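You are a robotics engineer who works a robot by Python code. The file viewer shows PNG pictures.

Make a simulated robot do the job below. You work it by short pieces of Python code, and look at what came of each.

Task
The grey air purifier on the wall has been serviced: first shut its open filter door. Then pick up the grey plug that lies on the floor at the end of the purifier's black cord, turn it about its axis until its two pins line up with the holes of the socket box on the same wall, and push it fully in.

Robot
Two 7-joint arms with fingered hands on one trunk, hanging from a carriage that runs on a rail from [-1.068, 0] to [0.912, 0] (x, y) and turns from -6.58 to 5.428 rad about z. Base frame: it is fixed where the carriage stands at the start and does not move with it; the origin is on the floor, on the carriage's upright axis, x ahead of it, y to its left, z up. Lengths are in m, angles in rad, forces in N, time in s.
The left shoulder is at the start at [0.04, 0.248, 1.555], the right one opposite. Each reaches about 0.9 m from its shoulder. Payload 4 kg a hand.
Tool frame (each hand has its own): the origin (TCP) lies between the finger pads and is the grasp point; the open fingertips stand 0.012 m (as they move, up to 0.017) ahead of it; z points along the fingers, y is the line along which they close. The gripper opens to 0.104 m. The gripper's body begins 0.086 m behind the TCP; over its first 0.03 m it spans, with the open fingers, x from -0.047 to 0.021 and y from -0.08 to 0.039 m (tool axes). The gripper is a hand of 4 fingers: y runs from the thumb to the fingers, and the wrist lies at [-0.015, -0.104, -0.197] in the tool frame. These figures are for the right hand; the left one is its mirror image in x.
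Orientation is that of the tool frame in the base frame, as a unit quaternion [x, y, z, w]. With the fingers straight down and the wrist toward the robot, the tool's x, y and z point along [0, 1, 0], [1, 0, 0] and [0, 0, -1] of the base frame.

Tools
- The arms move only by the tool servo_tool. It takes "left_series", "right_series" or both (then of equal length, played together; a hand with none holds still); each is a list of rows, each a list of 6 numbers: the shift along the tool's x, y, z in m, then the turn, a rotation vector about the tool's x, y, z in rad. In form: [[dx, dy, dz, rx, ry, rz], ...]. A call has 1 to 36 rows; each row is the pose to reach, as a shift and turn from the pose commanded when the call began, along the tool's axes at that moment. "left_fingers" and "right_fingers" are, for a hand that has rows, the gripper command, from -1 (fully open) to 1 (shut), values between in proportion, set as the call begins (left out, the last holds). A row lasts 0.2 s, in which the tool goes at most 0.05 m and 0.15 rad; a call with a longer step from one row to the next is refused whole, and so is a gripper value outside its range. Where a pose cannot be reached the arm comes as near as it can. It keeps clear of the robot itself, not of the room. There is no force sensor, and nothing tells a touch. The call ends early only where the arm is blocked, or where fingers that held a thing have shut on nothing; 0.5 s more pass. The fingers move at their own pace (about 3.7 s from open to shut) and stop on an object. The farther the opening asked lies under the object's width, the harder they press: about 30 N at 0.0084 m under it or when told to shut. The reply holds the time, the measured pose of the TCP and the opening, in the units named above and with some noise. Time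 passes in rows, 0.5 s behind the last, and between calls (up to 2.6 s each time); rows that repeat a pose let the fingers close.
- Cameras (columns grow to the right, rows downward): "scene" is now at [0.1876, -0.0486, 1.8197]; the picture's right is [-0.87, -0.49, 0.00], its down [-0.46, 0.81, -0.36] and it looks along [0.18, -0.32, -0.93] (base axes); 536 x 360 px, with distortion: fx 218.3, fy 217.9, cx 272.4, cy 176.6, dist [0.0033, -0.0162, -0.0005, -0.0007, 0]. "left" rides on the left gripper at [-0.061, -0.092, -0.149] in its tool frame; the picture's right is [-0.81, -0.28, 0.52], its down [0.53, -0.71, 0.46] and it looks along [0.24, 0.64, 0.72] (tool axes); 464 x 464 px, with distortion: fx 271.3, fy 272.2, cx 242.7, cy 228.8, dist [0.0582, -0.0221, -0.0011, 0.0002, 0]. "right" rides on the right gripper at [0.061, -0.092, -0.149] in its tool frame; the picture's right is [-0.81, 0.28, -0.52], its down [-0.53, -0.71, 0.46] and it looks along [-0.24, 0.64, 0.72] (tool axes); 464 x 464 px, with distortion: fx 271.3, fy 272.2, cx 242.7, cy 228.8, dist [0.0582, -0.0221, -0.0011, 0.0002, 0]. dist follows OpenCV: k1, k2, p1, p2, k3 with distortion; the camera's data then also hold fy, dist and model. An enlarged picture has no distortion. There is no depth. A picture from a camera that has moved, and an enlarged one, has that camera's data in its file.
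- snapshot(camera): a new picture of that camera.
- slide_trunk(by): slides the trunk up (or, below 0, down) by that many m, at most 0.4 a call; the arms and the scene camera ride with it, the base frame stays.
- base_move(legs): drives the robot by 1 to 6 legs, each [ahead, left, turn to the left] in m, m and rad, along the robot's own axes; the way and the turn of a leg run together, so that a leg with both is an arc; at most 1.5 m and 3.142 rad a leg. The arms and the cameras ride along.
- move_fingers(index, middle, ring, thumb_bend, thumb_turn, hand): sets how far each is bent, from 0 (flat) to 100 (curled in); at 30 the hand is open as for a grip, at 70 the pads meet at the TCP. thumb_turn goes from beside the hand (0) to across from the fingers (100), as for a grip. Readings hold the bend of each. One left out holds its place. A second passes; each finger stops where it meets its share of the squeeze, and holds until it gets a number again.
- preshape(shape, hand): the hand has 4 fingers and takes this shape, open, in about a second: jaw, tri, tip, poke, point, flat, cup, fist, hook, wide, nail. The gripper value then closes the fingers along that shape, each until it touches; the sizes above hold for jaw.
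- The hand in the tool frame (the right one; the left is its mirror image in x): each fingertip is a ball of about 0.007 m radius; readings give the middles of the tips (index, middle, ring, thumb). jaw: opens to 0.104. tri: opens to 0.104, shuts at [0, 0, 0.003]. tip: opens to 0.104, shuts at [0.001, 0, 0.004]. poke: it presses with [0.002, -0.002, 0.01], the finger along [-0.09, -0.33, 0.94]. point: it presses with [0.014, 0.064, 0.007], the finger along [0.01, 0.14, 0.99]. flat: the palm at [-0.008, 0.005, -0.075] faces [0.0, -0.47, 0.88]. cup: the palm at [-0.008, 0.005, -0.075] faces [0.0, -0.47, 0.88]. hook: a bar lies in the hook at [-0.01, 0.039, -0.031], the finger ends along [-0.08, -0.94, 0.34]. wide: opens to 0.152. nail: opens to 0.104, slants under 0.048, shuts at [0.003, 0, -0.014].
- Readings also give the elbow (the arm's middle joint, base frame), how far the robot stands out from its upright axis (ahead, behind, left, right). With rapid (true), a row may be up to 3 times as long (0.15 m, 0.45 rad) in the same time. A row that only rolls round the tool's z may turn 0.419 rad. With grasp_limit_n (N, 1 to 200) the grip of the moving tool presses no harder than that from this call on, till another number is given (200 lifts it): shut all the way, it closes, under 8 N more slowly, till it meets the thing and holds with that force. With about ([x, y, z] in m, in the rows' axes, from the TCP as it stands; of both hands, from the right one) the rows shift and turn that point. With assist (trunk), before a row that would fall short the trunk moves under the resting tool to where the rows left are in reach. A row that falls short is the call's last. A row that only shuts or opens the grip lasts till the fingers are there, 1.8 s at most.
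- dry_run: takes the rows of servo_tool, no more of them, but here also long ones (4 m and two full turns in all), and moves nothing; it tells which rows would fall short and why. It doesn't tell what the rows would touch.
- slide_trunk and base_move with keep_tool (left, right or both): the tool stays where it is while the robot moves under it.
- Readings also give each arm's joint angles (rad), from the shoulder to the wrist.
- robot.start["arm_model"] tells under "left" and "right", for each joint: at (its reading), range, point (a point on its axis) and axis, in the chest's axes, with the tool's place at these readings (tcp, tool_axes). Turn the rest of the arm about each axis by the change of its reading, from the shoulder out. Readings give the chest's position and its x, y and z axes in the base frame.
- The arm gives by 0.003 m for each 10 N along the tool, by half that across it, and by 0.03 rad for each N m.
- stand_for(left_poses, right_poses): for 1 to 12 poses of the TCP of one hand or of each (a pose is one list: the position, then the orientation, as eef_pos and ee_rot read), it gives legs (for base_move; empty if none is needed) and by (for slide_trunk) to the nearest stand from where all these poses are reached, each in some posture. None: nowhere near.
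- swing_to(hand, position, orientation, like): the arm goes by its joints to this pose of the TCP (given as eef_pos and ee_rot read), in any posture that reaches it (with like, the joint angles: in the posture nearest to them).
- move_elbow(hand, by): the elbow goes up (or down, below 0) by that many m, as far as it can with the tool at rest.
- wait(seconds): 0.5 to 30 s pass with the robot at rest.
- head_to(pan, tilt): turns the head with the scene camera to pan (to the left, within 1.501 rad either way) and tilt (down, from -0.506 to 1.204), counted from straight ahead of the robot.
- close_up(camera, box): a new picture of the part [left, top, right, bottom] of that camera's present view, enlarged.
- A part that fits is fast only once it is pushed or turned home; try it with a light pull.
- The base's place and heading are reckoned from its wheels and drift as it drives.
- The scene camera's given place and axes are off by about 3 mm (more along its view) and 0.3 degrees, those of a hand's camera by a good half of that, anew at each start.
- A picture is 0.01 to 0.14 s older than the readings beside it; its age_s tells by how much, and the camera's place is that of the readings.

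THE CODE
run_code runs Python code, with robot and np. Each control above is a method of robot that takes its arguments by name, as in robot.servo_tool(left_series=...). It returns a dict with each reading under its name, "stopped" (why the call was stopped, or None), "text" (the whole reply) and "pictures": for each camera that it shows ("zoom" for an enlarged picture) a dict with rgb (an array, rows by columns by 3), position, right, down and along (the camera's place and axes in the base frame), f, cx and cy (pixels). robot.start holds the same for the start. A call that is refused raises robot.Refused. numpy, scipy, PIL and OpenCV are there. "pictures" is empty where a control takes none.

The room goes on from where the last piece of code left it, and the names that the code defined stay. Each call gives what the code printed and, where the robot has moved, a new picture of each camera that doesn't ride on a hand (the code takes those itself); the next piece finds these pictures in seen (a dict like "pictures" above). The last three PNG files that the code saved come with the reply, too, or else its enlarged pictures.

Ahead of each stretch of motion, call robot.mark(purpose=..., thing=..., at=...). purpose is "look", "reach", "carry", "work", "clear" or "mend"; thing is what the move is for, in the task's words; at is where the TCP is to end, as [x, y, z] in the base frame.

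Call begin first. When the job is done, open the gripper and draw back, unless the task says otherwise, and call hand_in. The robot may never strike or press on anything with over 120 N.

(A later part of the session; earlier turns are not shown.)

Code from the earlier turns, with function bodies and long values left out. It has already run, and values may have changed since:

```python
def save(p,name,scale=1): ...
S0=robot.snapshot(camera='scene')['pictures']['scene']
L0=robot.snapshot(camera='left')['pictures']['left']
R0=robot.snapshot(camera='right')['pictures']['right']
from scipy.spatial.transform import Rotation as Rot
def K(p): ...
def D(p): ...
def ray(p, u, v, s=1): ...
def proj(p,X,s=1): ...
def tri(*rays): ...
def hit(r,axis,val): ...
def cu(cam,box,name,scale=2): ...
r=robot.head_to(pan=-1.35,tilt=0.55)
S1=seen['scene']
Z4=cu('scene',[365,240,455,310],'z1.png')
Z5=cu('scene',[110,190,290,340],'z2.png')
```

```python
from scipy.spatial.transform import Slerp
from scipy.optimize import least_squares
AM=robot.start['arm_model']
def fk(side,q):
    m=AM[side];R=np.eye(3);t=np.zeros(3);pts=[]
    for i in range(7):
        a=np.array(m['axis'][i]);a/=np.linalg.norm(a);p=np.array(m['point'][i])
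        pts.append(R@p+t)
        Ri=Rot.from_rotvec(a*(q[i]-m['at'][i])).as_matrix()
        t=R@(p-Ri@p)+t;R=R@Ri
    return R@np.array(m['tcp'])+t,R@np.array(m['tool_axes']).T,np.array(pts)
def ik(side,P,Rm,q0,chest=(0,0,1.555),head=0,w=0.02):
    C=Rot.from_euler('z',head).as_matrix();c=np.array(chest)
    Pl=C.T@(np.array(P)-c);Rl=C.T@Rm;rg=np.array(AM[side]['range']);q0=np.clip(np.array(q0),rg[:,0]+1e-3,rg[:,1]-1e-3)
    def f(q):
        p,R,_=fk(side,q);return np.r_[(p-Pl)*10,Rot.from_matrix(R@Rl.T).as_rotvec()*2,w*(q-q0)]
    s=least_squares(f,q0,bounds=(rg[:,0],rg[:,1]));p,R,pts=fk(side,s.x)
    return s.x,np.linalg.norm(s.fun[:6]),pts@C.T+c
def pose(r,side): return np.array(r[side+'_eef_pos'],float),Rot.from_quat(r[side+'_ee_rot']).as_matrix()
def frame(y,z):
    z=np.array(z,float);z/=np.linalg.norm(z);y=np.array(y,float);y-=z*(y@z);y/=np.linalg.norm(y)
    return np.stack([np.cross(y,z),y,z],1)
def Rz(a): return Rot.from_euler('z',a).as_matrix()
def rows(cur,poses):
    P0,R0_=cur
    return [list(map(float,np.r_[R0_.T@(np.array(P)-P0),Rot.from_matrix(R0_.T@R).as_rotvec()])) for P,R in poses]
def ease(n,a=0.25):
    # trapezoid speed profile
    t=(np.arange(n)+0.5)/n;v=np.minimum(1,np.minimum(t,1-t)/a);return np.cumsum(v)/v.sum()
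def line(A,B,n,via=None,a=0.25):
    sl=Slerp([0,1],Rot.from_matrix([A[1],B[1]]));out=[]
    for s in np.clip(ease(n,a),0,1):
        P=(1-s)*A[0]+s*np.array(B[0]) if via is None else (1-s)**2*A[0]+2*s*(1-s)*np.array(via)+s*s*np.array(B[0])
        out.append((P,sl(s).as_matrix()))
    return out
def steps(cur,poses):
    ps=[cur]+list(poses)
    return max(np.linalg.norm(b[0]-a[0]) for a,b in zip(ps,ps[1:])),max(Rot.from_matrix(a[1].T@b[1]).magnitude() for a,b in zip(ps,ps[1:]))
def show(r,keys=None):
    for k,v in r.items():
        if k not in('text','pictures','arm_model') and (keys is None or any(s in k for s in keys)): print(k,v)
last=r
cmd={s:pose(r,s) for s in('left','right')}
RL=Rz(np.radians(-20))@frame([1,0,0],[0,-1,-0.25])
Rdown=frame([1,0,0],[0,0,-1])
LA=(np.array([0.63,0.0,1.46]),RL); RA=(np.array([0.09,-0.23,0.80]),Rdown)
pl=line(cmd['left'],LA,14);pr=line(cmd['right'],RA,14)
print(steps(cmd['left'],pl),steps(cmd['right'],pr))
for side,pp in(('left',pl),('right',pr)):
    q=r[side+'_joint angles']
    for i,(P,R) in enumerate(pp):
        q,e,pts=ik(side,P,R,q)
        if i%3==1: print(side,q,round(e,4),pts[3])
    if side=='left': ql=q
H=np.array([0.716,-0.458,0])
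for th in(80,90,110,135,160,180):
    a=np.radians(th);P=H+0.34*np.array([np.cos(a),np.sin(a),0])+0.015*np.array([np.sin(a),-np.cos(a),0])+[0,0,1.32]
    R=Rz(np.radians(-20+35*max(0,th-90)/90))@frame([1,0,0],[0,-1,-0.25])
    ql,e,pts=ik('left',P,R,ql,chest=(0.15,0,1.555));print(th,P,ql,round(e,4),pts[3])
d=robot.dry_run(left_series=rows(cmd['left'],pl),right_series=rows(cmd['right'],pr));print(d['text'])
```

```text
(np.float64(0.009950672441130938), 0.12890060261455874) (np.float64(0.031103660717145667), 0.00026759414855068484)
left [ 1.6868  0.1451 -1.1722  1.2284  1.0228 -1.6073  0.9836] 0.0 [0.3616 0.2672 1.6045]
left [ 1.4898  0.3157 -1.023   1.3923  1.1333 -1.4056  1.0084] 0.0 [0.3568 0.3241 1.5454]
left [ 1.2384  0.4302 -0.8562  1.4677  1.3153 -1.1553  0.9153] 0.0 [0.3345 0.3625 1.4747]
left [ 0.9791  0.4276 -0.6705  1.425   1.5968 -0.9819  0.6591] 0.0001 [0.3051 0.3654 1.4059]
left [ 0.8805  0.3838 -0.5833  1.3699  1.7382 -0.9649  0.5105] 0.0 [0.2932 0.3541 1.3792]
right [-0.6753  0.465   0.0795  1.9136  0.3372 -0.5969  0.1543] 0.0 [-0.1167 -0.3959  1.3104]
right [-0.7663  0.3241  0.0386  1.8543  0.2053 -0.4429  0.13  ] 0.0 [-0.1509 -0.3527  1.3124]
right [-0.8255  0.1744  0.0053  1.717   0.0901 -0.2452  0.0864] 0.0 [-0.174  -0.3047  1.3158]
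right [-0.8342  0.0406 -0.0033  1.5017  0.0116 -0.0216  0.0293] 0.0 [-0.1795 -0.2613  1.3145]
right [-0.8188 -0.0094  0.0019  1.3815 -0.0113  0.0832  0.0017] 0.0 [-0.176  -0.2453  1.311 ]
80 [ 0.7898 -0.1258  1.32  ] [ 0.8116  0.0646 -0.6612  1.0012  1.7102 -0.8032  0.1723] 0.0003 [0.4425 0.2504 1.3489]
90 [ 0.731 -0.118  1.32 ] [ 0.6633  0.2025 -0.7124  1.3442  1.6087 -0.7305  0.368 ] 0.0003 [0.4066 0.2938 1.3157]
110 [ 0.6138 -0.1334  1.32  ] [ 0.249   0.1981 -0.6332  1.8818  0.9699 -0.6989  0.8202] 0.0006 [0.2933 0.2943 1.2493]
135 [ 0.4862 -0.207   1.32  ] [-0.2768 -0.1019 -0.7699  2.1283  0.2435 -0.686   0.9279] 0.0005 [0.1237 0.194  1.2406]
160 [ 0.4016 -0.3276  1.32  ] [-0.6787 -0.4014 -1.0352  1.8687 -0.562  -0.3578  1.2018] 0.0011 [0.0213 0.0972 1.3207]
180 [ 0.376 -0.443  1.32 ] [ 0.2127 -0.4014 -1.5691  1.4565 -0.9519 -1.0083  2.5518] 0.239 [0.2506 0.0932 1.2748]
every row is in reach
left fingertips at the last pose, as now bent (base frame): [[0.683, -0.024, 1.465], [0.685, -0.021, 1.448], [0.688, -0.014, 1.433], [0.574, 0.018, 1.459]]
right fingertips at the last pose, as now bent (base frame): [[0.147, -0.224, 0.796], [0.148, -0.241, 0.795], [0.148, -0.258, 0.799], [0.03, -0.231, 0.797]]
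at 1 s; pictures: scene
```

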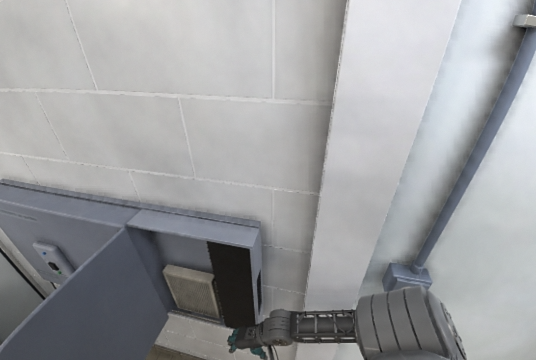

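```python
def doorpose(th,rad=0.34,off=0.015,z=1.32,y0=-35,y1=15):
    a=np.radians(th);P=H+rad*np.array([np.cos(a),np.sin(a),0])+off*np.array([np.sin(a),-np.cos(a),0])+[0,0,z]
    return P,Rz(np.radians(y0+(y1-y0)*max(0,th-90)/90))@frame([1,0,0],[0,-1,-0.25])
for bx,bh in((0.2,-0.7),(0.2,-0.9),(0.25,-1.0)):
    print('stand',bx,bh)
    q=np.array([0.88,0.38,-0.58,1.37,1.74,-0.96,0.51])
    for s in np.linspace(0,1,6):
        q,e,pts=ik('left',[0.65,0.02,1.46],doorpose(90)[1],q,chest=(bx*s,0,1.555),head=bh*s)
    print(q,e)
    for th in(80,90,110,135,160,180):
        P,R=doorpose(th)
        q,e,pts=ik('left',P,R,q,chest=(bx,0,1.555),head=bh);print(th,q,round(e,4),pts[3],Rz(-bh)@(pts[5]-[bx,0,1.555]))
    q=np.array([-0.3,0.1,0,0.8,0,0,0])
    q,e,pts=ik('right',[0.35,-0.16,0.025],Rz(np.radians(36))@Rdown,q,chest=(bx,0,0.885),head=bh);print('plug',q,e,pts[3])
```

```text
stand 0.2 -0.7
[-0.4557  0.4372  0.9016  2.4047  1.9002 -1.2915  0.6449] 0.00012739781997839713
80 [ 0.0403  0.3983  0.3178  1.7702  1.5664 -1.1583  0.3321] 0.0003 [0.5087 0.2407 1.2611] [ 0.4107  0.4686 -0.2017]
90 [-0.1275  0.3411  0.3469  1.979   1.5347 -1.1301  0.3791] 0.0001 [0.4594 0.2609 1.2515] [ 0.3607  0.4367 -0.2018]
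110 [-0.4969  0.055   0.2459  2.4144  1.1726 -0.9302  0.4941] 0.0003 [0.3089 0.2659 1.2563] [ 0.2477  0.3226 -0.2018]
135 [-0.94   -0.3444 -0.3676  2.5133  0.6159 -0.5058  0.2831] 0.0724 [0.1399 0.2184 1.3539] [ 0.1658  0.1398 -0.2112]
160 [-0.6757 -0.2671 -0.8928  2.1377 -1.4504 -0.5566  2.1874] 0.0026 [0.1853 0.1948 1.3037] [ 0.1549 -0.0528 -0.2016]
180 [-0.0888 -0.4014 -1.0884  1.5951 -1.4763 -1.1798  2.5363] 0.0007 [0.2841 0.0553 1.2669] [ 0.2003 -0.1995 -0.2018]
plug [ 0.1954 -0.0953 -1.041   0.1813 -0.7721  0.3625  0.5711] 0.13876665437873706 [ 0.1668 -0.2217  0.5737]
stand 0.2 -0.9
[-0.5307  0.2049  1.2417  2.4476  1.9844 -1.4498  0.6152] 0.00012080306142384656
80 [-0.149   0.3178  0.6561  1.8913  1.5792 -1.2428  0.3266] 0.0002 [0.4998 0.2134 1.2524] [ 0.3094  0.5409 -0.2017]
90 [-0.2886  0.2077  0.6738  2.0865  1.5613 -1.2272  0.3491] 0.0001 [0.4453 0.2281 1.2476] [ 0.2668  0.4996 -0.2018]
110 [-0.6231 -0.1827  0.5147  2.5043  1.2933 -1.0172  0.348 ] 0.0003 [0.2816 0.2257 1.278 ] [ 0.1787  0.3653 -0.2018]
135 [-1.0577 -0.3275 -0.2697  2.5133  1.0959 -0.2806 -0.0871] 0.2484 [0.1756 0.2497 1.3796] [ 0.1357  0.1633 -0.2362]
160 [-0.8744 -0.4014 -0.7873  2.2142  1.4056  0.4331 -0.7671] 0.0009 [0.1746 0.1952 1.3522] [ 0.1621 -0.0212 -0.2018]
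180 [-0.1764 -0.4014 -0.9324  1.7019  1.547   1.1635 -0.6064] 0.0007 [0.2819 0.0556 1.2673] [ 0.236  -0.1558 -0.2017]
plug [ 0.2347 -0.1507 -1.2258  0.1811 -0.9039  0.3545  0.7172] 0.26998618415261244 [ 0.1429 -0.2031  0.5797]
stand 0.25 -1.0
[-0.5443 -0.0161  1.4503  2.5133  2.1088 -1.6054  0.5706] 0.15503810575770882
80 [-0.2568  0.1007  0.8471  2.0958  1.529  -1.3434  0.3331] 0.0002 [0.4939 0.1824 1.2398] [ 0.2269  0.527  -0.2018]
90 [-0.3794 -0.0427  0.8434  2.2683  1.5259 -1.3386  0.3169] 0.0001 [0.4334 0.1907 1.2454] [ 0.1886  0.4817 -0.2018]
110 [-0.7735 -0.4014  0.567   2.5133  1.5138 -1.0507  0.053 ] 0.2364 [0.2815 0.2039 1.3186] [ 0.1224  0.3551 -0.2322]
135 [-1.1519 -0.1474 -0.3956  2.5133  2.8623 -0.0526 -1.8475] 0.2854 [0.2793 0.3041 1.3992] [ 0.0994  0.1398 -0.2385]
160 [-0.6867 -0.1985 -0.9285  2.1719  1.3932  0.8415 -0.6413] 0.0012 [0.3068 0.2079 1.3011] [ 0.1365 -0.0469 -0.2016]
180 [-0.1449 -0.4014 -0.9896  1.6589  1.5121  1.3257 -0.5485] 0.0005 [0.3405 0.0402 1.267 ] [ 0.2234 -0.1735 -0.2017]
plug [ 0.2092 -0.1242 -1.2145  0.181  -0.9682  0.4148  0.6687] 0.1837920051812131 [ 0.1619 -0.195   0.5758]
at 1 s; pictures: none, as the robot has not moved
```

```python
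def Rhand(psi,tau): return Rz(np.radians(psi))@Rot.from_euler('y',-np.radians(tau)).as_matrix()@Rdown
TIPL=np.array([-0.006,0.0584,0.003])
H=np.array([0.716,-0.460,0])
def doorpose(th,psi,tau,rad=0.355,off=0.013,z=1.368):
    a=np.radians(th);T=H+rad*np.array([np.cos(a),np.sin(a),0])+off*np.array([np.sin(a),-np.cos(a),0])+[0,0,z]
    R=Rhand(psi,tau);return T-R@TIPL,R
LA=doorpose(86,-15,0);print(LA[0])
RA=(np.array([0.21,-0.23,0.81]),Rdown)
pl=line(cmd['left'],LA,10,via=[LA[0][0],LA[0][1],1.50]);pr=line(cmd['right'],RA,10)
arc=[]
for s in ease(22,0.2):
    arc.append(doorpose(86+(180.5-86)*s,-15-67*s,52*s**1.3,z=1.368-0.02*s))
print(steps(cmd['left'],pl),steps(LA,arc),steps(cmd['right'],pr))
q=r['left_joint angles']
for i,(P,R) in enumerate(pl+arc):
    q,e,pts=ik('left',P,R,q)
    if i%3==1: print(q,round(e,4),pts[3],pts[5],'tip',P+R@TIPL,'thumb',P+R@[0,-0.059,0])
d=robot.dry_run(left_series=rows(cmd['left'],pl+arc),right_series=rows(cmd['right'],pr+[RA]*len(arc)));print(d['text'])
```

```text
[ 0.6989 -0.0859  1.371 ]
(np.float64(0.03097381358471324), 0.03444828759638826) (np.float64(0.03458484582284375), 0.09223342312695405) (np.float64(0.0330098249875151), 0.0003722174246754696)
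[ 1.7092  0.0703 -1.2156  1.1213  0.9939 -1.5915  0.9272] 0.0 [0.3611 0.2423 1.6106] [ 0.5446 -0.0286  1.7425] tip [ 0.7066 -0.0544  1.5422] thumb [ 0.5894 -0.0451  1.5453]
[ 1.6289 -0.0136 -1.2564  0.9577  0.9694 -1.4083  0.7992] 0.0 [0.3629 0.2146 1.5834] [ 0.5816 -0.045   1.6795] tip [ 0.7402 -0.0872  1.4793] thumb [ 0.6246 -0.0659  1.4824]
[ 1.5051 -0.0271 -1.3045  0.9117  0.942  -1.2369  0.7123] 0.0 [0.3634 0.2098 1.5419] [ 0.6001 -0.0464  1.5945] tip [ 0.7536 -0.1047  1.3944] thumb [ 0.6408 -0.0716  1.3974]
[ 1.4615 -0.0039 -1.3211  0.9471  0.9305 -1.1955  0.702 ] 0.0 [0.3632 0.2172 1.5272] [ 0.5983 -0.0427  1.5678] tip [ 0.75   -0.1064  1.3679] thumb [ 0.6384 -0.0694  1.3707]
[ 1.4071  0.182  -1.3361  1.3328  0.8903 -1.2152  0.7821] 0.0001 [0.3614 0.2776 1.5092] [ 0.5415 -0.0217  1.5582] tip [ 0.6934 -0.1055  1.3659] thumb [ 0.5867 -0.0561  1.3634]
[ 1.3229  0.3575 -1.3652  1.7675  0.7668 -1.1605  0.8692] 0.0 [0.3464 0.3336 1.484 ] [ 0.4455 -0.0015  1.5326] tip [ 0.5961 -0.1256  1.3625] thumb [ 0.5023 -0.0568  1.3459]
[ 1.2311  0.3921 -1.414   1.997   0.5693 -1.0552  0.9254] 0.0 [0.3353 0.3442 1.4558] [ 0.3689 -0.0043  1.4989] tip [ 0.5082 -0.1719  1.3591] thumb [ 0.4325 -0.0884  1.3256]
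[ 1.1229  0.3111 -1.4744  2.031   0.3351 -0.8919  0.944 ] 0.0 [0.3282 0.3185 1.4199] [ 0.3219 -0.0322  1.4579] tip [ 0.4366 -0.2407  1.3557] thumb [ 0.3827 -0.1498  1.3041]
[ 1.01    0.1471 -1.5145  1.8618  0.1348 -0.6177  0.9292] 0.0 [0.3166 0.2654 1.3834] [ 0.31   -0.0863  1.4104] tip [ 0.3868 -0.3266  1.3523] thumb [ 0.3561 -0.237   1.2826]
[ 0.9152 -0.0812 -1.5072  1.4988  0.0142 -0.2251  0.898 ] 0.0001 [0.2956 0.1914 1.361 ] [ 0.331  -0.1597  1.3615] tip [ 0.3635 -0.4162  1.3492] thumb [ 0.3527 -0.3361  1.2638]
[ 0.8893 -0.1952 -1.4932  1.2963 -0.0105 -0.0393  0.8816] 0.0 [0.2841 0.1553 1.3601] [ 0.3458 -0.1917  1.3429] tip [ 0.3609 -0.4501  1.348 ] thumb [ 0.3565 -0.3753  1.2573]
every row is in reach
left fingertips at the last pose, as now bent (base frame): [[0.361, -0.45, 1.347], [0.378, -0.449, 1.347], [0.395, -0.444, 1.35], [0.357, -0.377, 1.255]]
right fingertips at the last pose, as now bent (base frame): [[0.267, -0.224, 0.806], [0.268, -0.241, 0.805], [0.268, -0.258, 0.809], [0.15, -0.23, 0.807]]
at 1 s; pictures: scene
```

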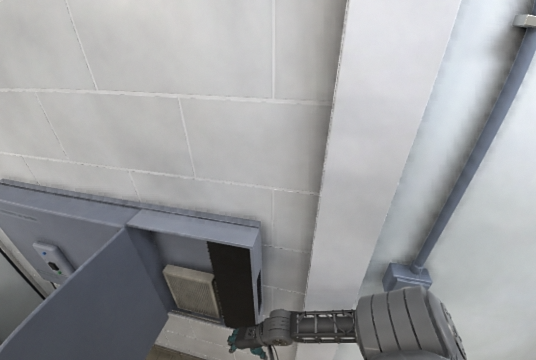

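```python
def go(left=None,right=None,**kw):
    global last
    a={}
    if left is not None: a['left_series']=rows(cmd['left'],left)
    if right is not None: a['right_series']=rows(cmd['right'],right)
    r=robot.servo_tool(**a,**kw);last=r
    for s,p in(('left',left),('right',right)):
        if p is not None:
            m=pose(r,s)
            print(s,'pos',m[0],'err',m[0]-p[-1][0],'rot err',Rot.from_matrix(m[1]@p[-1][1].T).as_rotvec(),'gap',r[s+'_finger_gap'],'bend',r[s+'_bend'],'q',r[s+'_joint angles'],'elbow',r[s+'_elbow'])
            cmd[s]=(np.array(p[-1][0]),p[-1][1]) if not r['stopped'] else m
    print('stopped',r['stopped'],'t',r['time_s'],'chest',r['chest position'],list(r['pictures']))
    return r
def snap(cam,name=None,scale=2):
    p=robot.snapshot(camera=cam)['pictures'][cam]
    if name: save(p,name,scale)
    return p
robot.mark(purpose='reach',thing='filter door',at=[float(v) for v in LA[0]])
r=go(pl,pr)
S2=snap('scene','s2.png',2.5);L2=snap('left','l2.png')
Z8=cu('scene',[375,252,441,310],'z1.png')
```

```text
left pos [ 0.6999 -0.0855  1.3712] err [0.001  0.0004 0.0002] rot err [-0.0007 -0.0056  0.0036] gap 0.1037 bend [30.0, 30.0, 30.0, 30.0, 97.0] q [1.457, -0.017, -1.309, 0.925, 0.913, -1.196, 0.702] elbow [0.3621, 0.2122, 1.5282]
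right pos [ 0.2085 -0.2293  0.8088] err [-0.0015  0.0007 -0.0012] rot err [-0.0014 -0.0014 -0.0028] gap 0.1039 bend [30.0, 30.0, 30.0, 30.0, 97.0] q [-0.628, 0.002, -0.012, 1.424, -0.077, -0.15, 0.08] elbow [-0.1267, -0.2489, 1.273]
stopped None t 3.9 chest [-0.0002, 0.0002, 1.5555] []
at 4 s; pictures: scene, s2.png, l2.png, z1.png
```

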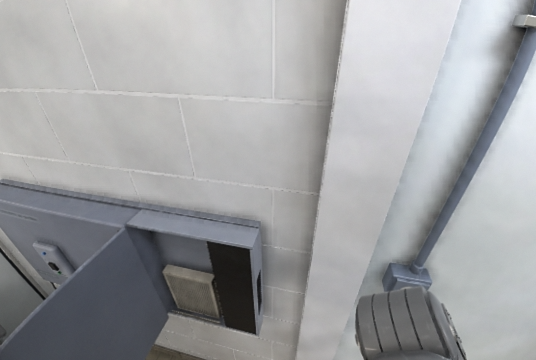

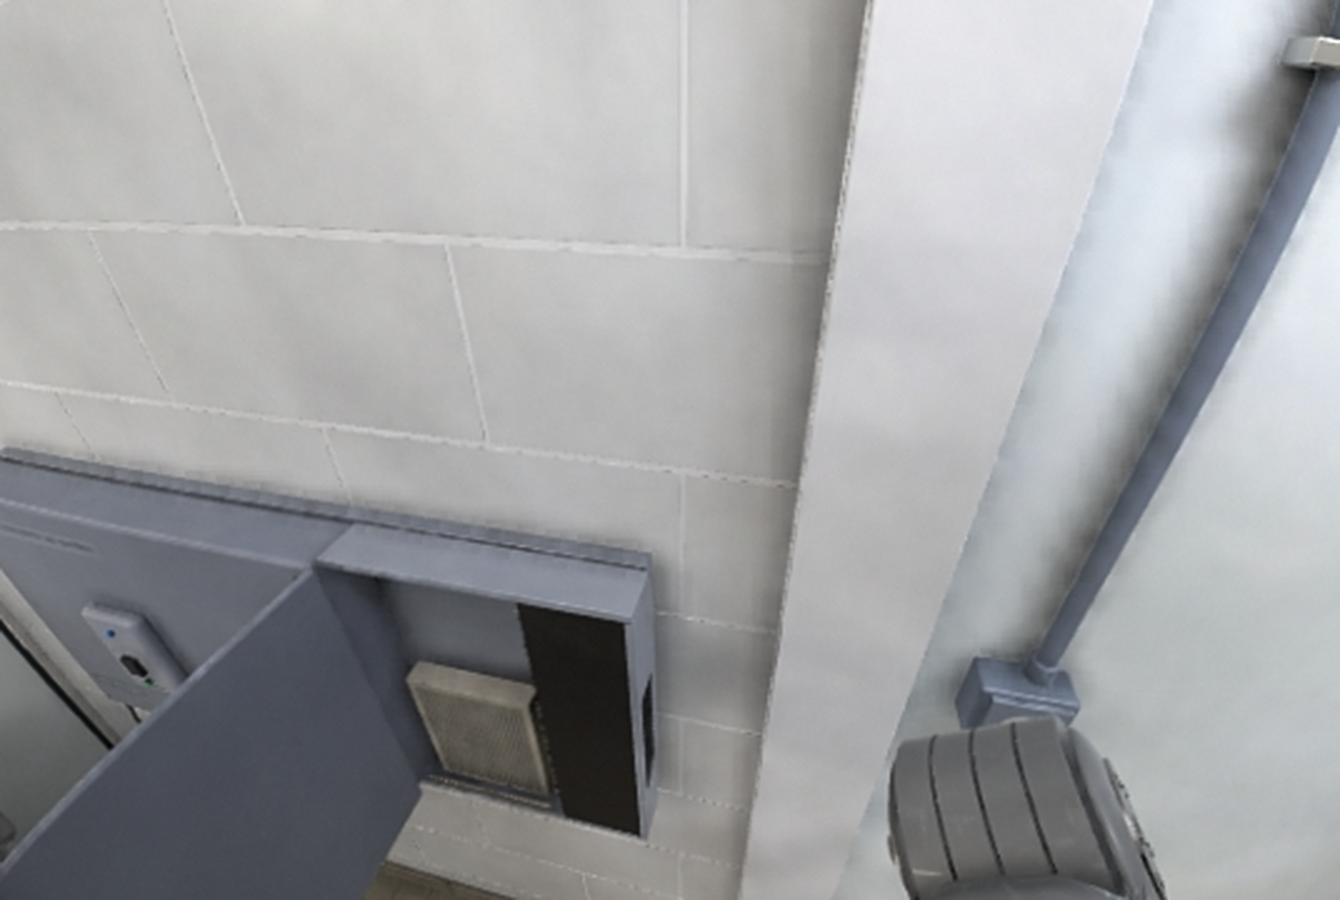

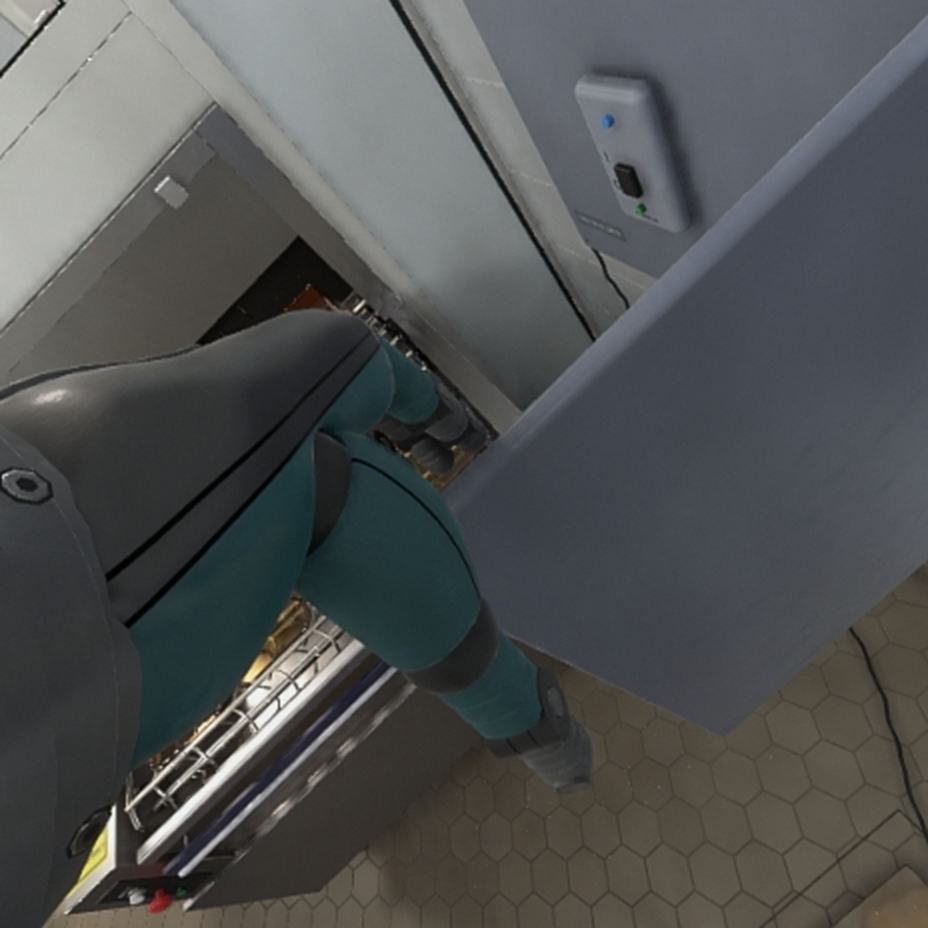

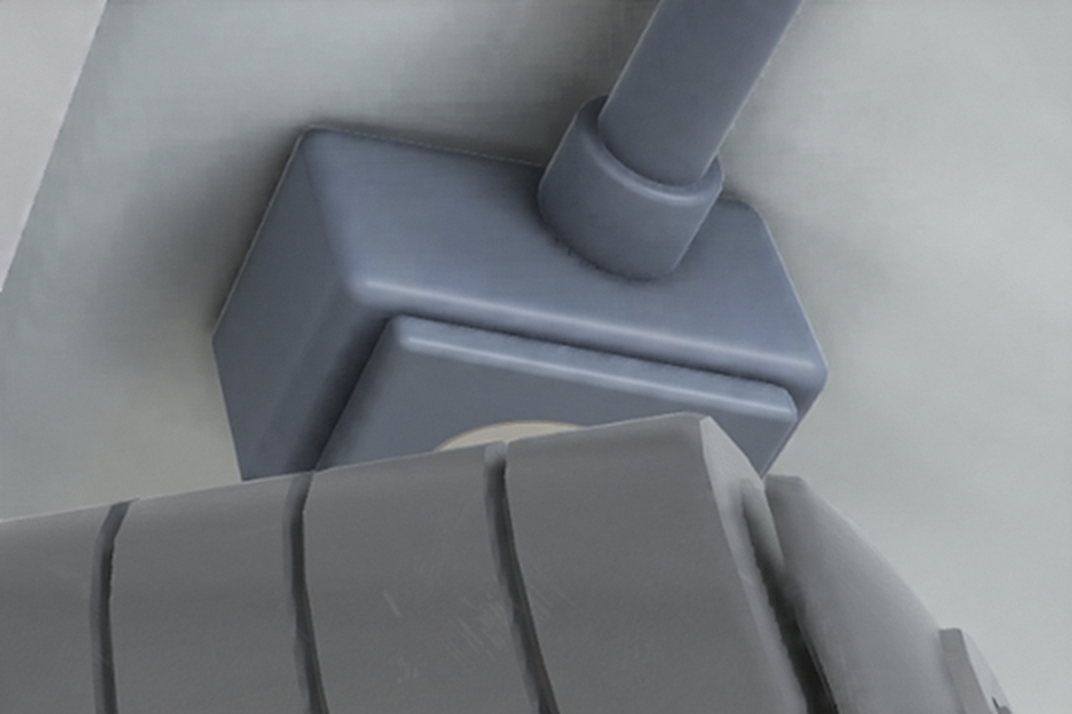

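```python
def plane(p,a,b,s):
    o,d1=ray(p,*a,s);_,d2=ray(p,*b,s);n=np.cross(d1,d2);n/=np.linalg.norm(n);return n,n@o
n1,c1=plane(L0,(617,516),(927,338),2);n2,c2=plane(L2,(445,487),(927,16),2);n3,c3=plane(S2,(0,845),(308,568),2.5)
for y in(-0.1,-0.3):
    A=np.array([n1,n2,n3]);c=np.array([c1,c2,c3])-A[:,1]*y
    s=np.linalg.lstsq(A[:,[0,2]],c,rcond=None)[0];print(y,s,A[:,[0,2]]@s-c)
print('bot free',tri(ray(S0,424,492,2.5),ray(L0,755,674,2),ray(L2,724,736,2)))
print('led',tri(ray(S0,279,120,2.5),ray(L0,788,159,2),ray(L2,608,121,2),ray(S2,110,634,2.5)))
print('box front bottom',hit(ray(S2,645,839,2.5),1,-0.47),hit(ray(S2,420,782,2.5),1,-0.47))
```

```text
-0.1 [0.7037 1.4185] [ 0.0019 -0.0075  0.0056]
-0.3 [0.7096 1.4087] [ 0.0015 -0.0057  0.0043]
bot free (array([ 0.7055, -0.0588,  0.9047]), [0.0026724373619465046, 0.000296459706418999, 0.0026749064909058775])
led (array([ 1.1358, -0.4205,  1.1972]), [0.004648663792543363, 0.0033126906582874142, 0.005584211065536975, 0.0040639947377103785])
box front bottom [ 0.3253 -0.47    0.8834] [ 0.7297 -0.47    0.8757]
at 4 s; pictures: none, as the robot has not moved
```

```python
arc=[doorpose(86+(179.6-86)*s,-15-67*s,52*s**1.3,z=1.368-0.02*s) for s in ease(24,0.25)]
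robot.mark(purpose='work',thing='filter door',at=[float(v) for v in arc[-1][0]])
r=go(arc)
print(r['left_fingertips'])
L3=snap('left','l2.png')
Z9=cu('scene',[110,190,290,345],'z1.png')
```

```text
left pos [ 0.3626 -0.406   1.3038] err [ 0.0009 -0.0003 -0.    ] rot err [ 0.0056 -0.0028 -0.    ] gap 0.1037 bend [30.0, 30.0, 30.0, 30.0, 97.0] q [0.892, -0.178, -1.496, 1.318, -0.002, -0.045, 0.874] elbow [0.2848, 0.1598, 1.3594]
stopped None t 9.0 chest [-0.0001, 0.0002, 1.555] []
[[-0.006, 0.0584, 0.003], [0.0104, 0.0588, 0.0045], [0.028, 0.0598, 0.0007], [0.0005, -0.0591, 0.0012]]
at 9 s; pictures: scene, l2.png, z1.png
```

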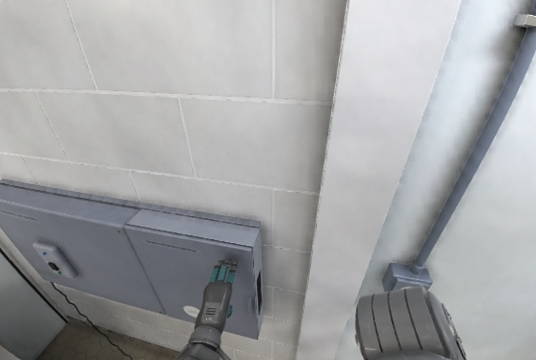

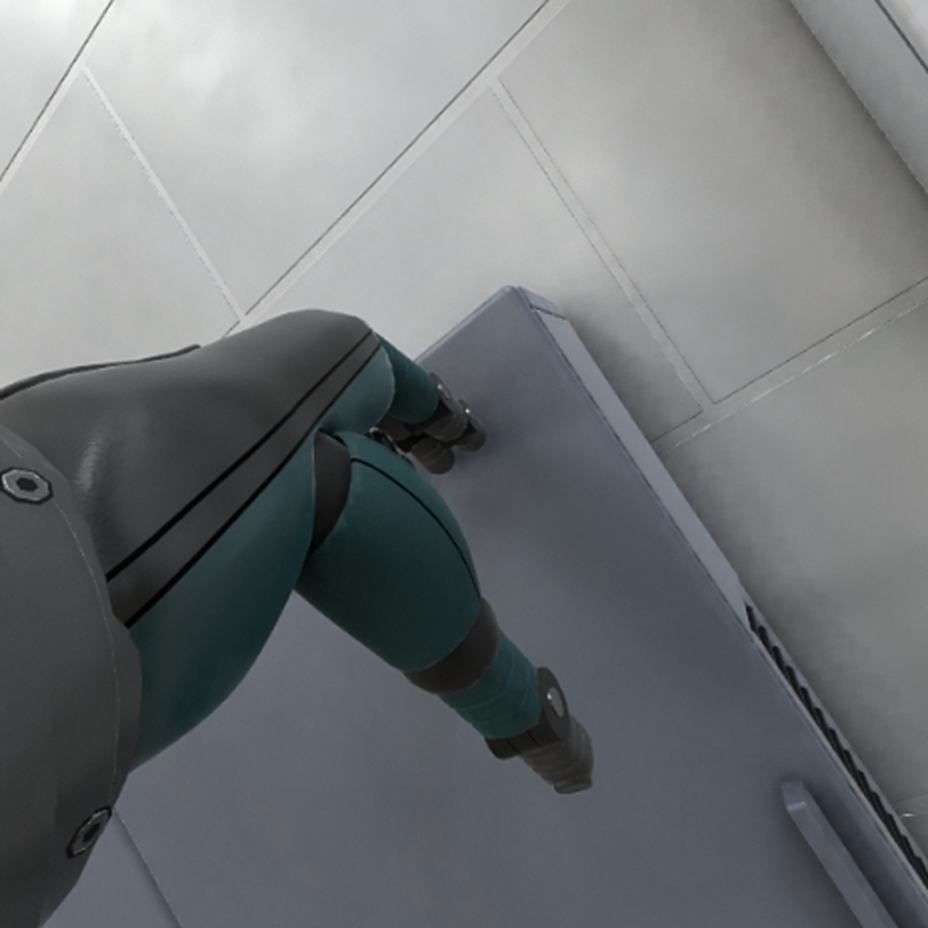

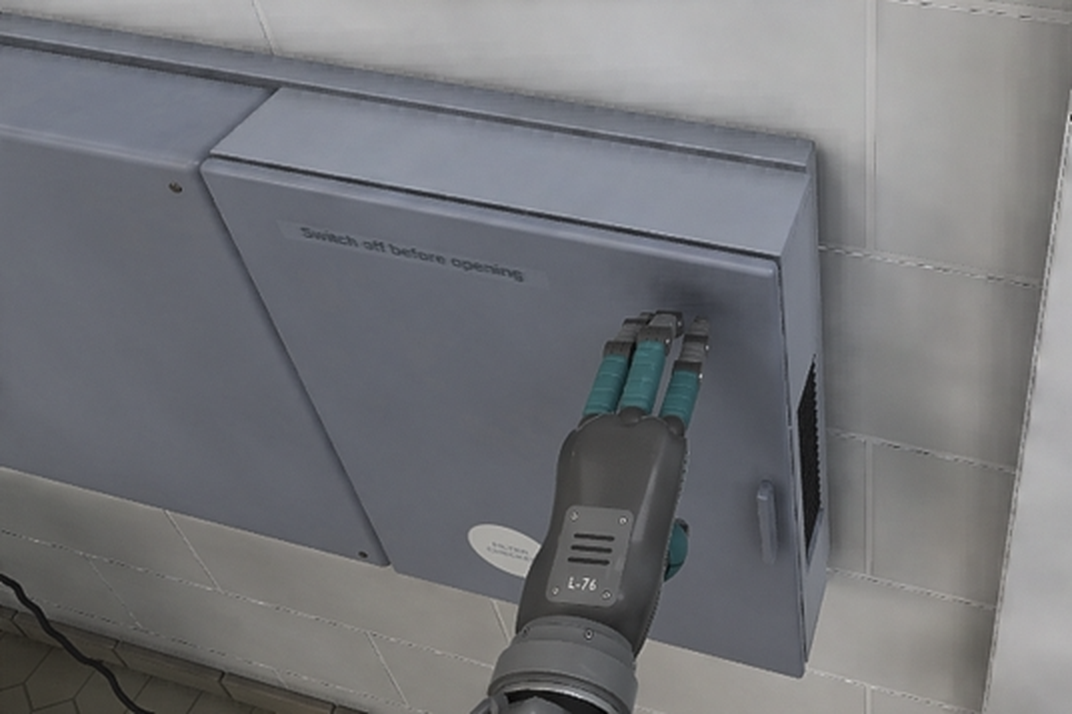

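```python
S3=seen['scene']
Za=cu('scene',[208,225,272,275],'z1.png')
Zb=cu('scene',[105,200,169,250],'z2.png')
Zc=cu('left',[205,135,315,245],'z3.png')
```

```text
at 9 s; pictures: z1.png, z2.png, z3.png
```

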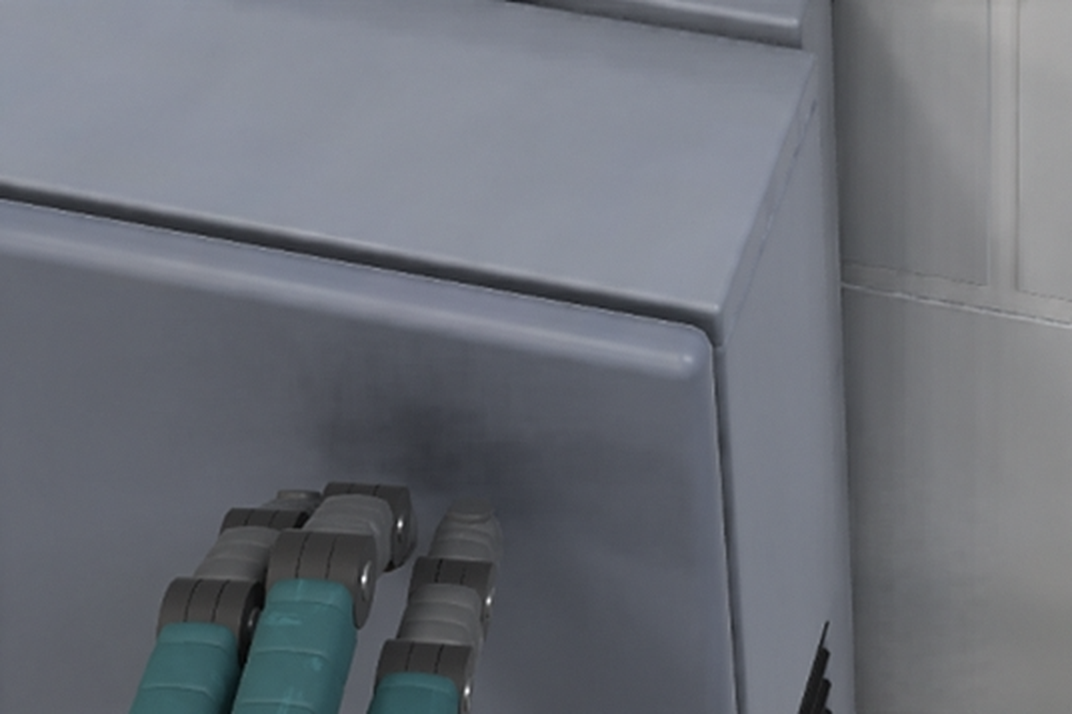

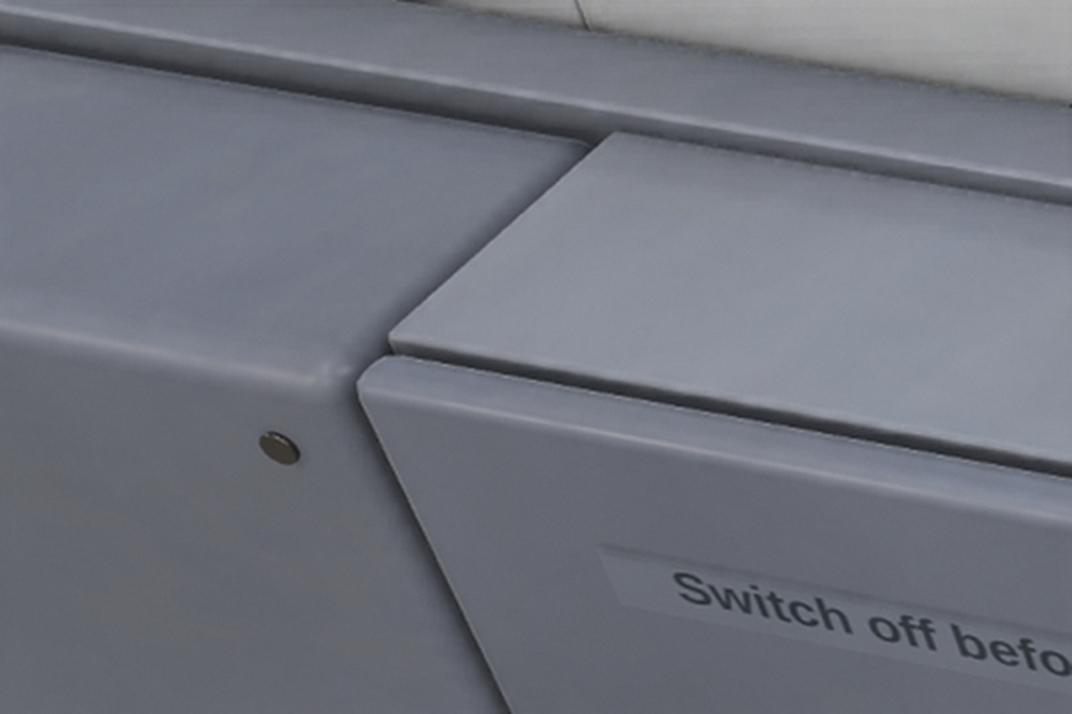

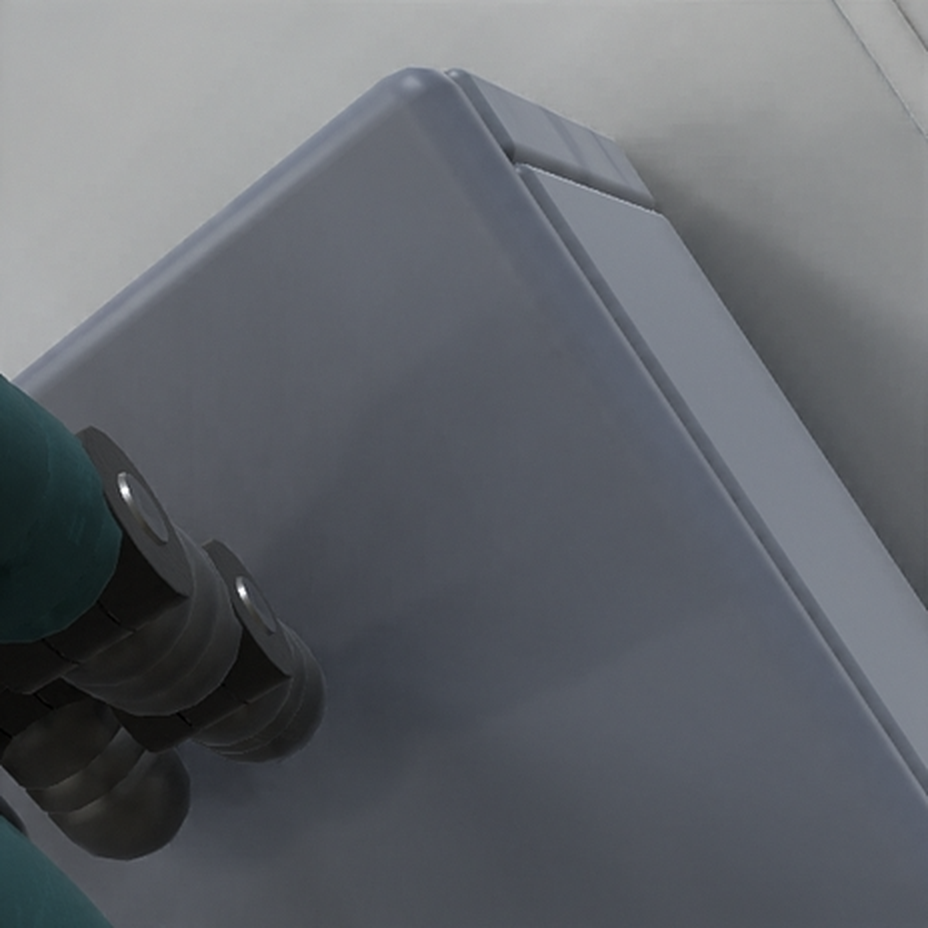

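```python
print('door corner',tri(ray(Za,695,372,2),ray(Zc,412,88,2)),'housing corner',tri(ray(Za,722,311,2),ray(Zc,452,70,2)))
P,R=cmd['left'];print('tip',P+R@TIPL)
pp=[(P+[0,-d,0],R) for d in(0.003,0.006,0.008)]
robot.mark(purpose='work',thing='filter door',at=[float(v) for v in pp[-1][0]])
r=go(pp);print(r['left_fingertips'])
Za2=cu('scene',[208,225,272,275],'z1.png')
Zc2=cu('left',[205,135,315,245],'z3.png')
```

```text
door corner (array([ 0.3207, -0.4633,  1.3887]), [0.002603683364079672, 0.00260368336407969]) housing corner (array([ 0.3189, -0.4761,  1.3915]), [0.0028379065660853768, 0.0028379065660854887])
tip [ 0.3611 -0.4445  1.348 ]
left pos [ 0.361  -0.413   1.3032] err [-0.0007  0.0007 -0.0006] rot err [ 0.0055 -0.0019  0.0018] gap 0.1038 bend [30.0, 30.0, 30.0, 30.0, 97.0] q [0.892, -0.202, -1.494, 1.288, -0.002, -0.042, 0.873] elbow [0.2856, 0.153, 1.3605]
stopped None t 9.9 chest [-0.0002, 0.0003, 1.555] []
[[-0.006, 0.0584, 0.003], [0.0104, 0.0588, 0.0045], [0.028, 0.0598, 0.0007], [0.0005, -0.0591, 0.0012]]
at 10 s; pictures: scene, z1.png, z3.png
```

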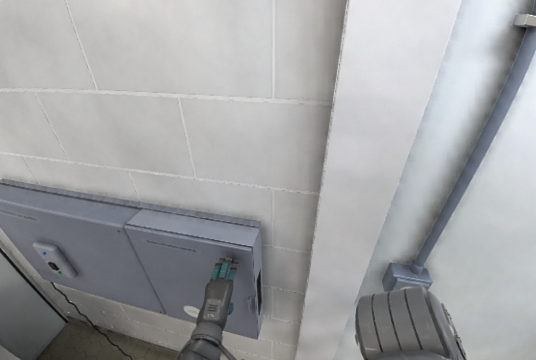

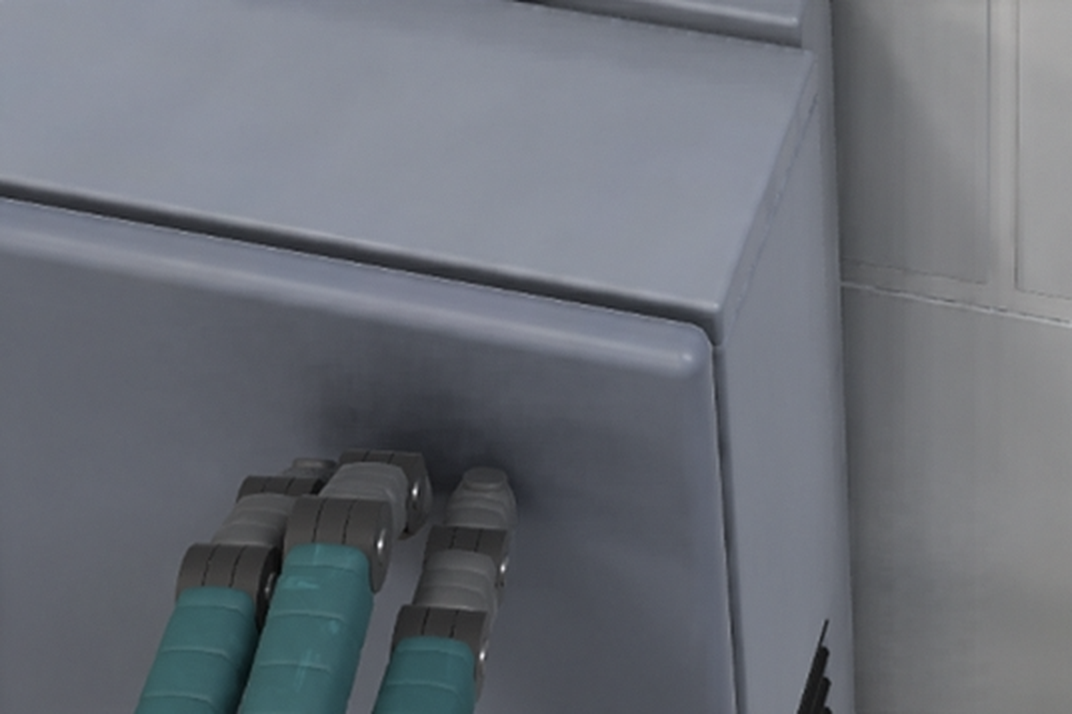

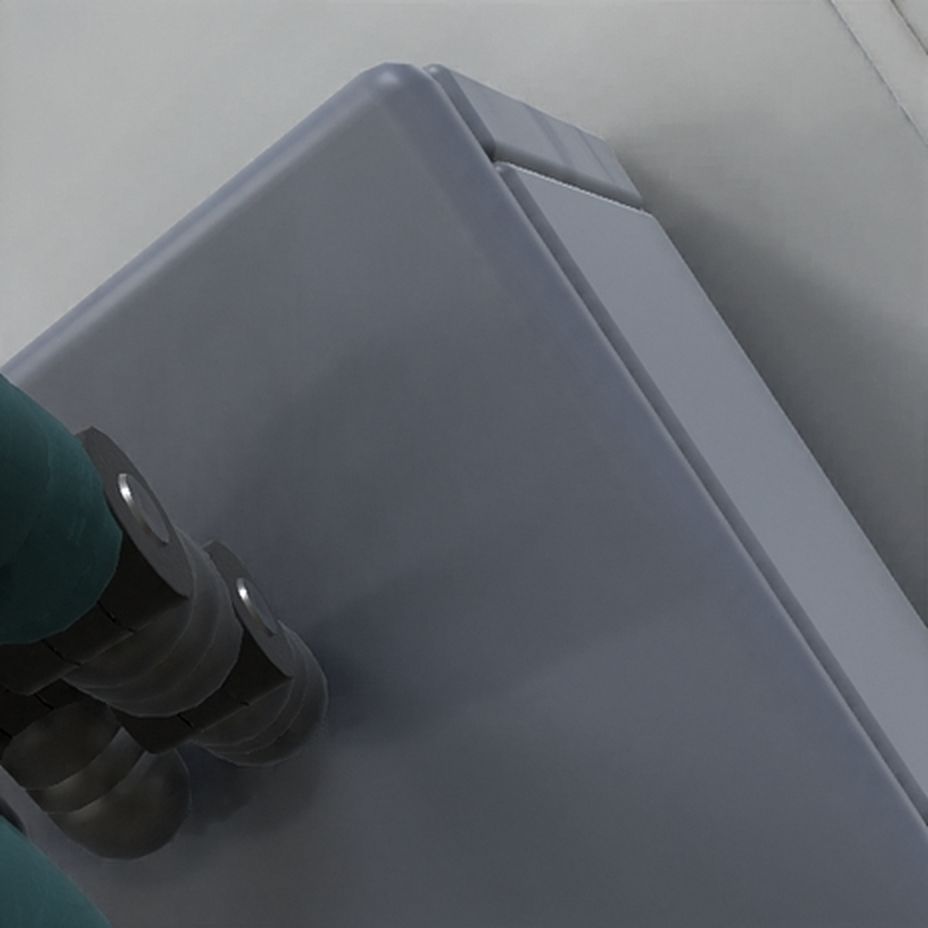

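```python
def gapcol(Z,u,v0,v1):
    g=np.array(Z['rgb']).astype(float).mean(2)[:,u-2:u+3].mean(1)
    d=np.diff(g)[v0:v1];a=np.argmin(d);b=np.argmax(d)
    def sub(i,sg):
        w=np.maximum(sg*d[i-2:i+3],0);return v0+0.5+(np.arange(i-2,i+3)*w).sum()/w.sum()
    return hit(ray(Z,u,sub(a,-1)),2,1.392),hit(ray(Z,u,sub(b,1)),2,1.392)
for Z,u,v in((Zb,220,179),(Zb,350,202),(Zb,500,228),(Za2,30,102),(Za2,180,131),(Za2,320,156)):
    a,b=gapcol(Z,u,v-14,v+14);print(a,b,'gap',round(b[1]-a[1],4))
```

```text
[ 0.7163 -0.4744  1.392 ] [ 0.7129 -0.4706  1.392 ] gap 0.0037
[ 0.6511 -0.4743  1.392 ] [ 0.6482 -0.4706  1.392 ] gap 0.0037
[ 0.5789 -0.4744  1.392 ] [ 0.5764 -0.4707  1.392 ] gap 0.0037
[ 0.4597 -0.4747  1.392 ] [ 0.4578 -0.4709  1.392 ] gap 0.0037
[ 0.3955 -0.4746  1.392 ] [ 0.394  -0.4709  1.392 ] gap 0.0036
[ 0.3377 -0.4745  1.392 ] [ 0.3366 -0.471   1.392 ] gap 0.0035
at 10 s; pictures: none, as the robot has not moved
```

```python
R1=snap('right','r1.png')
uv=proj(R1,[0.35,-0.162,0.025])[0];print(uv)
ZR1=cu('right',[uv[0]-24,uv[1]-24,uv[0]+24,uv[1]+24],'z1.png')
LP=(np.array([0.34,0.12,1.15]),Rhand(-40,10))
pl=line(cmd['left'],LP,16,via=[0.38,-0.15,1.28]);print(steps(cmd['left'],pl))
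q=r['left_joint angles']
for i,(P,R) in enumerate(pl):
    q,e,pts=ik('left',P,R,q)
    if i%3==0: print(q,round(e,4),pts[3],pts[5])
print(robot.dry_run(left_series=rows(cmd['left'],pl))['text'])
```

```text
[100.5052 315.4097]
(np.float64(0.04848017007373951), 0.08539930552910566)
[ 0.8905 -0.1855 -1.4941  1.3124  0.0007 -0.0559  0.8755] 0.0 [0.285  0.1583 1.3599] [ 0.345  -0.189   1.3439]
[ 0.8999  0.0583 -1.507   1.6506  0.0473 -0.3044  0.903 ] 0.0001 [0.2964 0.2365 1.3541] [ 0.3285 -0.1148  1.3572]
[ 0.8854  0.4035 -1.5141  2.0305  0.0994 -0.582   0.9355] 0.0 [0.2815 0.3474 1.3599] [ 0.3016 -0.0047  1.3673]
[ 0.8402  0.7452 -1.5286  2.2747  0.1155 -0.7243  0.9682] 0.0 [0.234  0.4457 1.383 ] [0.2757 0.096  1.3618]
[ 0.7675  1.0679 -1.5583  2.3808  0.0833 -0.735   1.0065] 0.0 [0.1676 0.5178 1.4234] [0.2529 0.1858 1.3396]
[ 0.7316  1.18   -1.5731  2.3835  0.0557 -0.7141  1.0294] 0.0 [0.1416 0.5366 1.4418] [0.2446 0.2197 1.326 ]
every row is in reach
left fingertips at the last pose, as now bent (base frame): [[0.38, 0.078, 1.157], [0.392, 0.091, 1.156], [0.403, 0.104, 1.16], [0.296, 0.157, 1.137]]
at 10 s; pictures: scene, r1.png, z1.png
```

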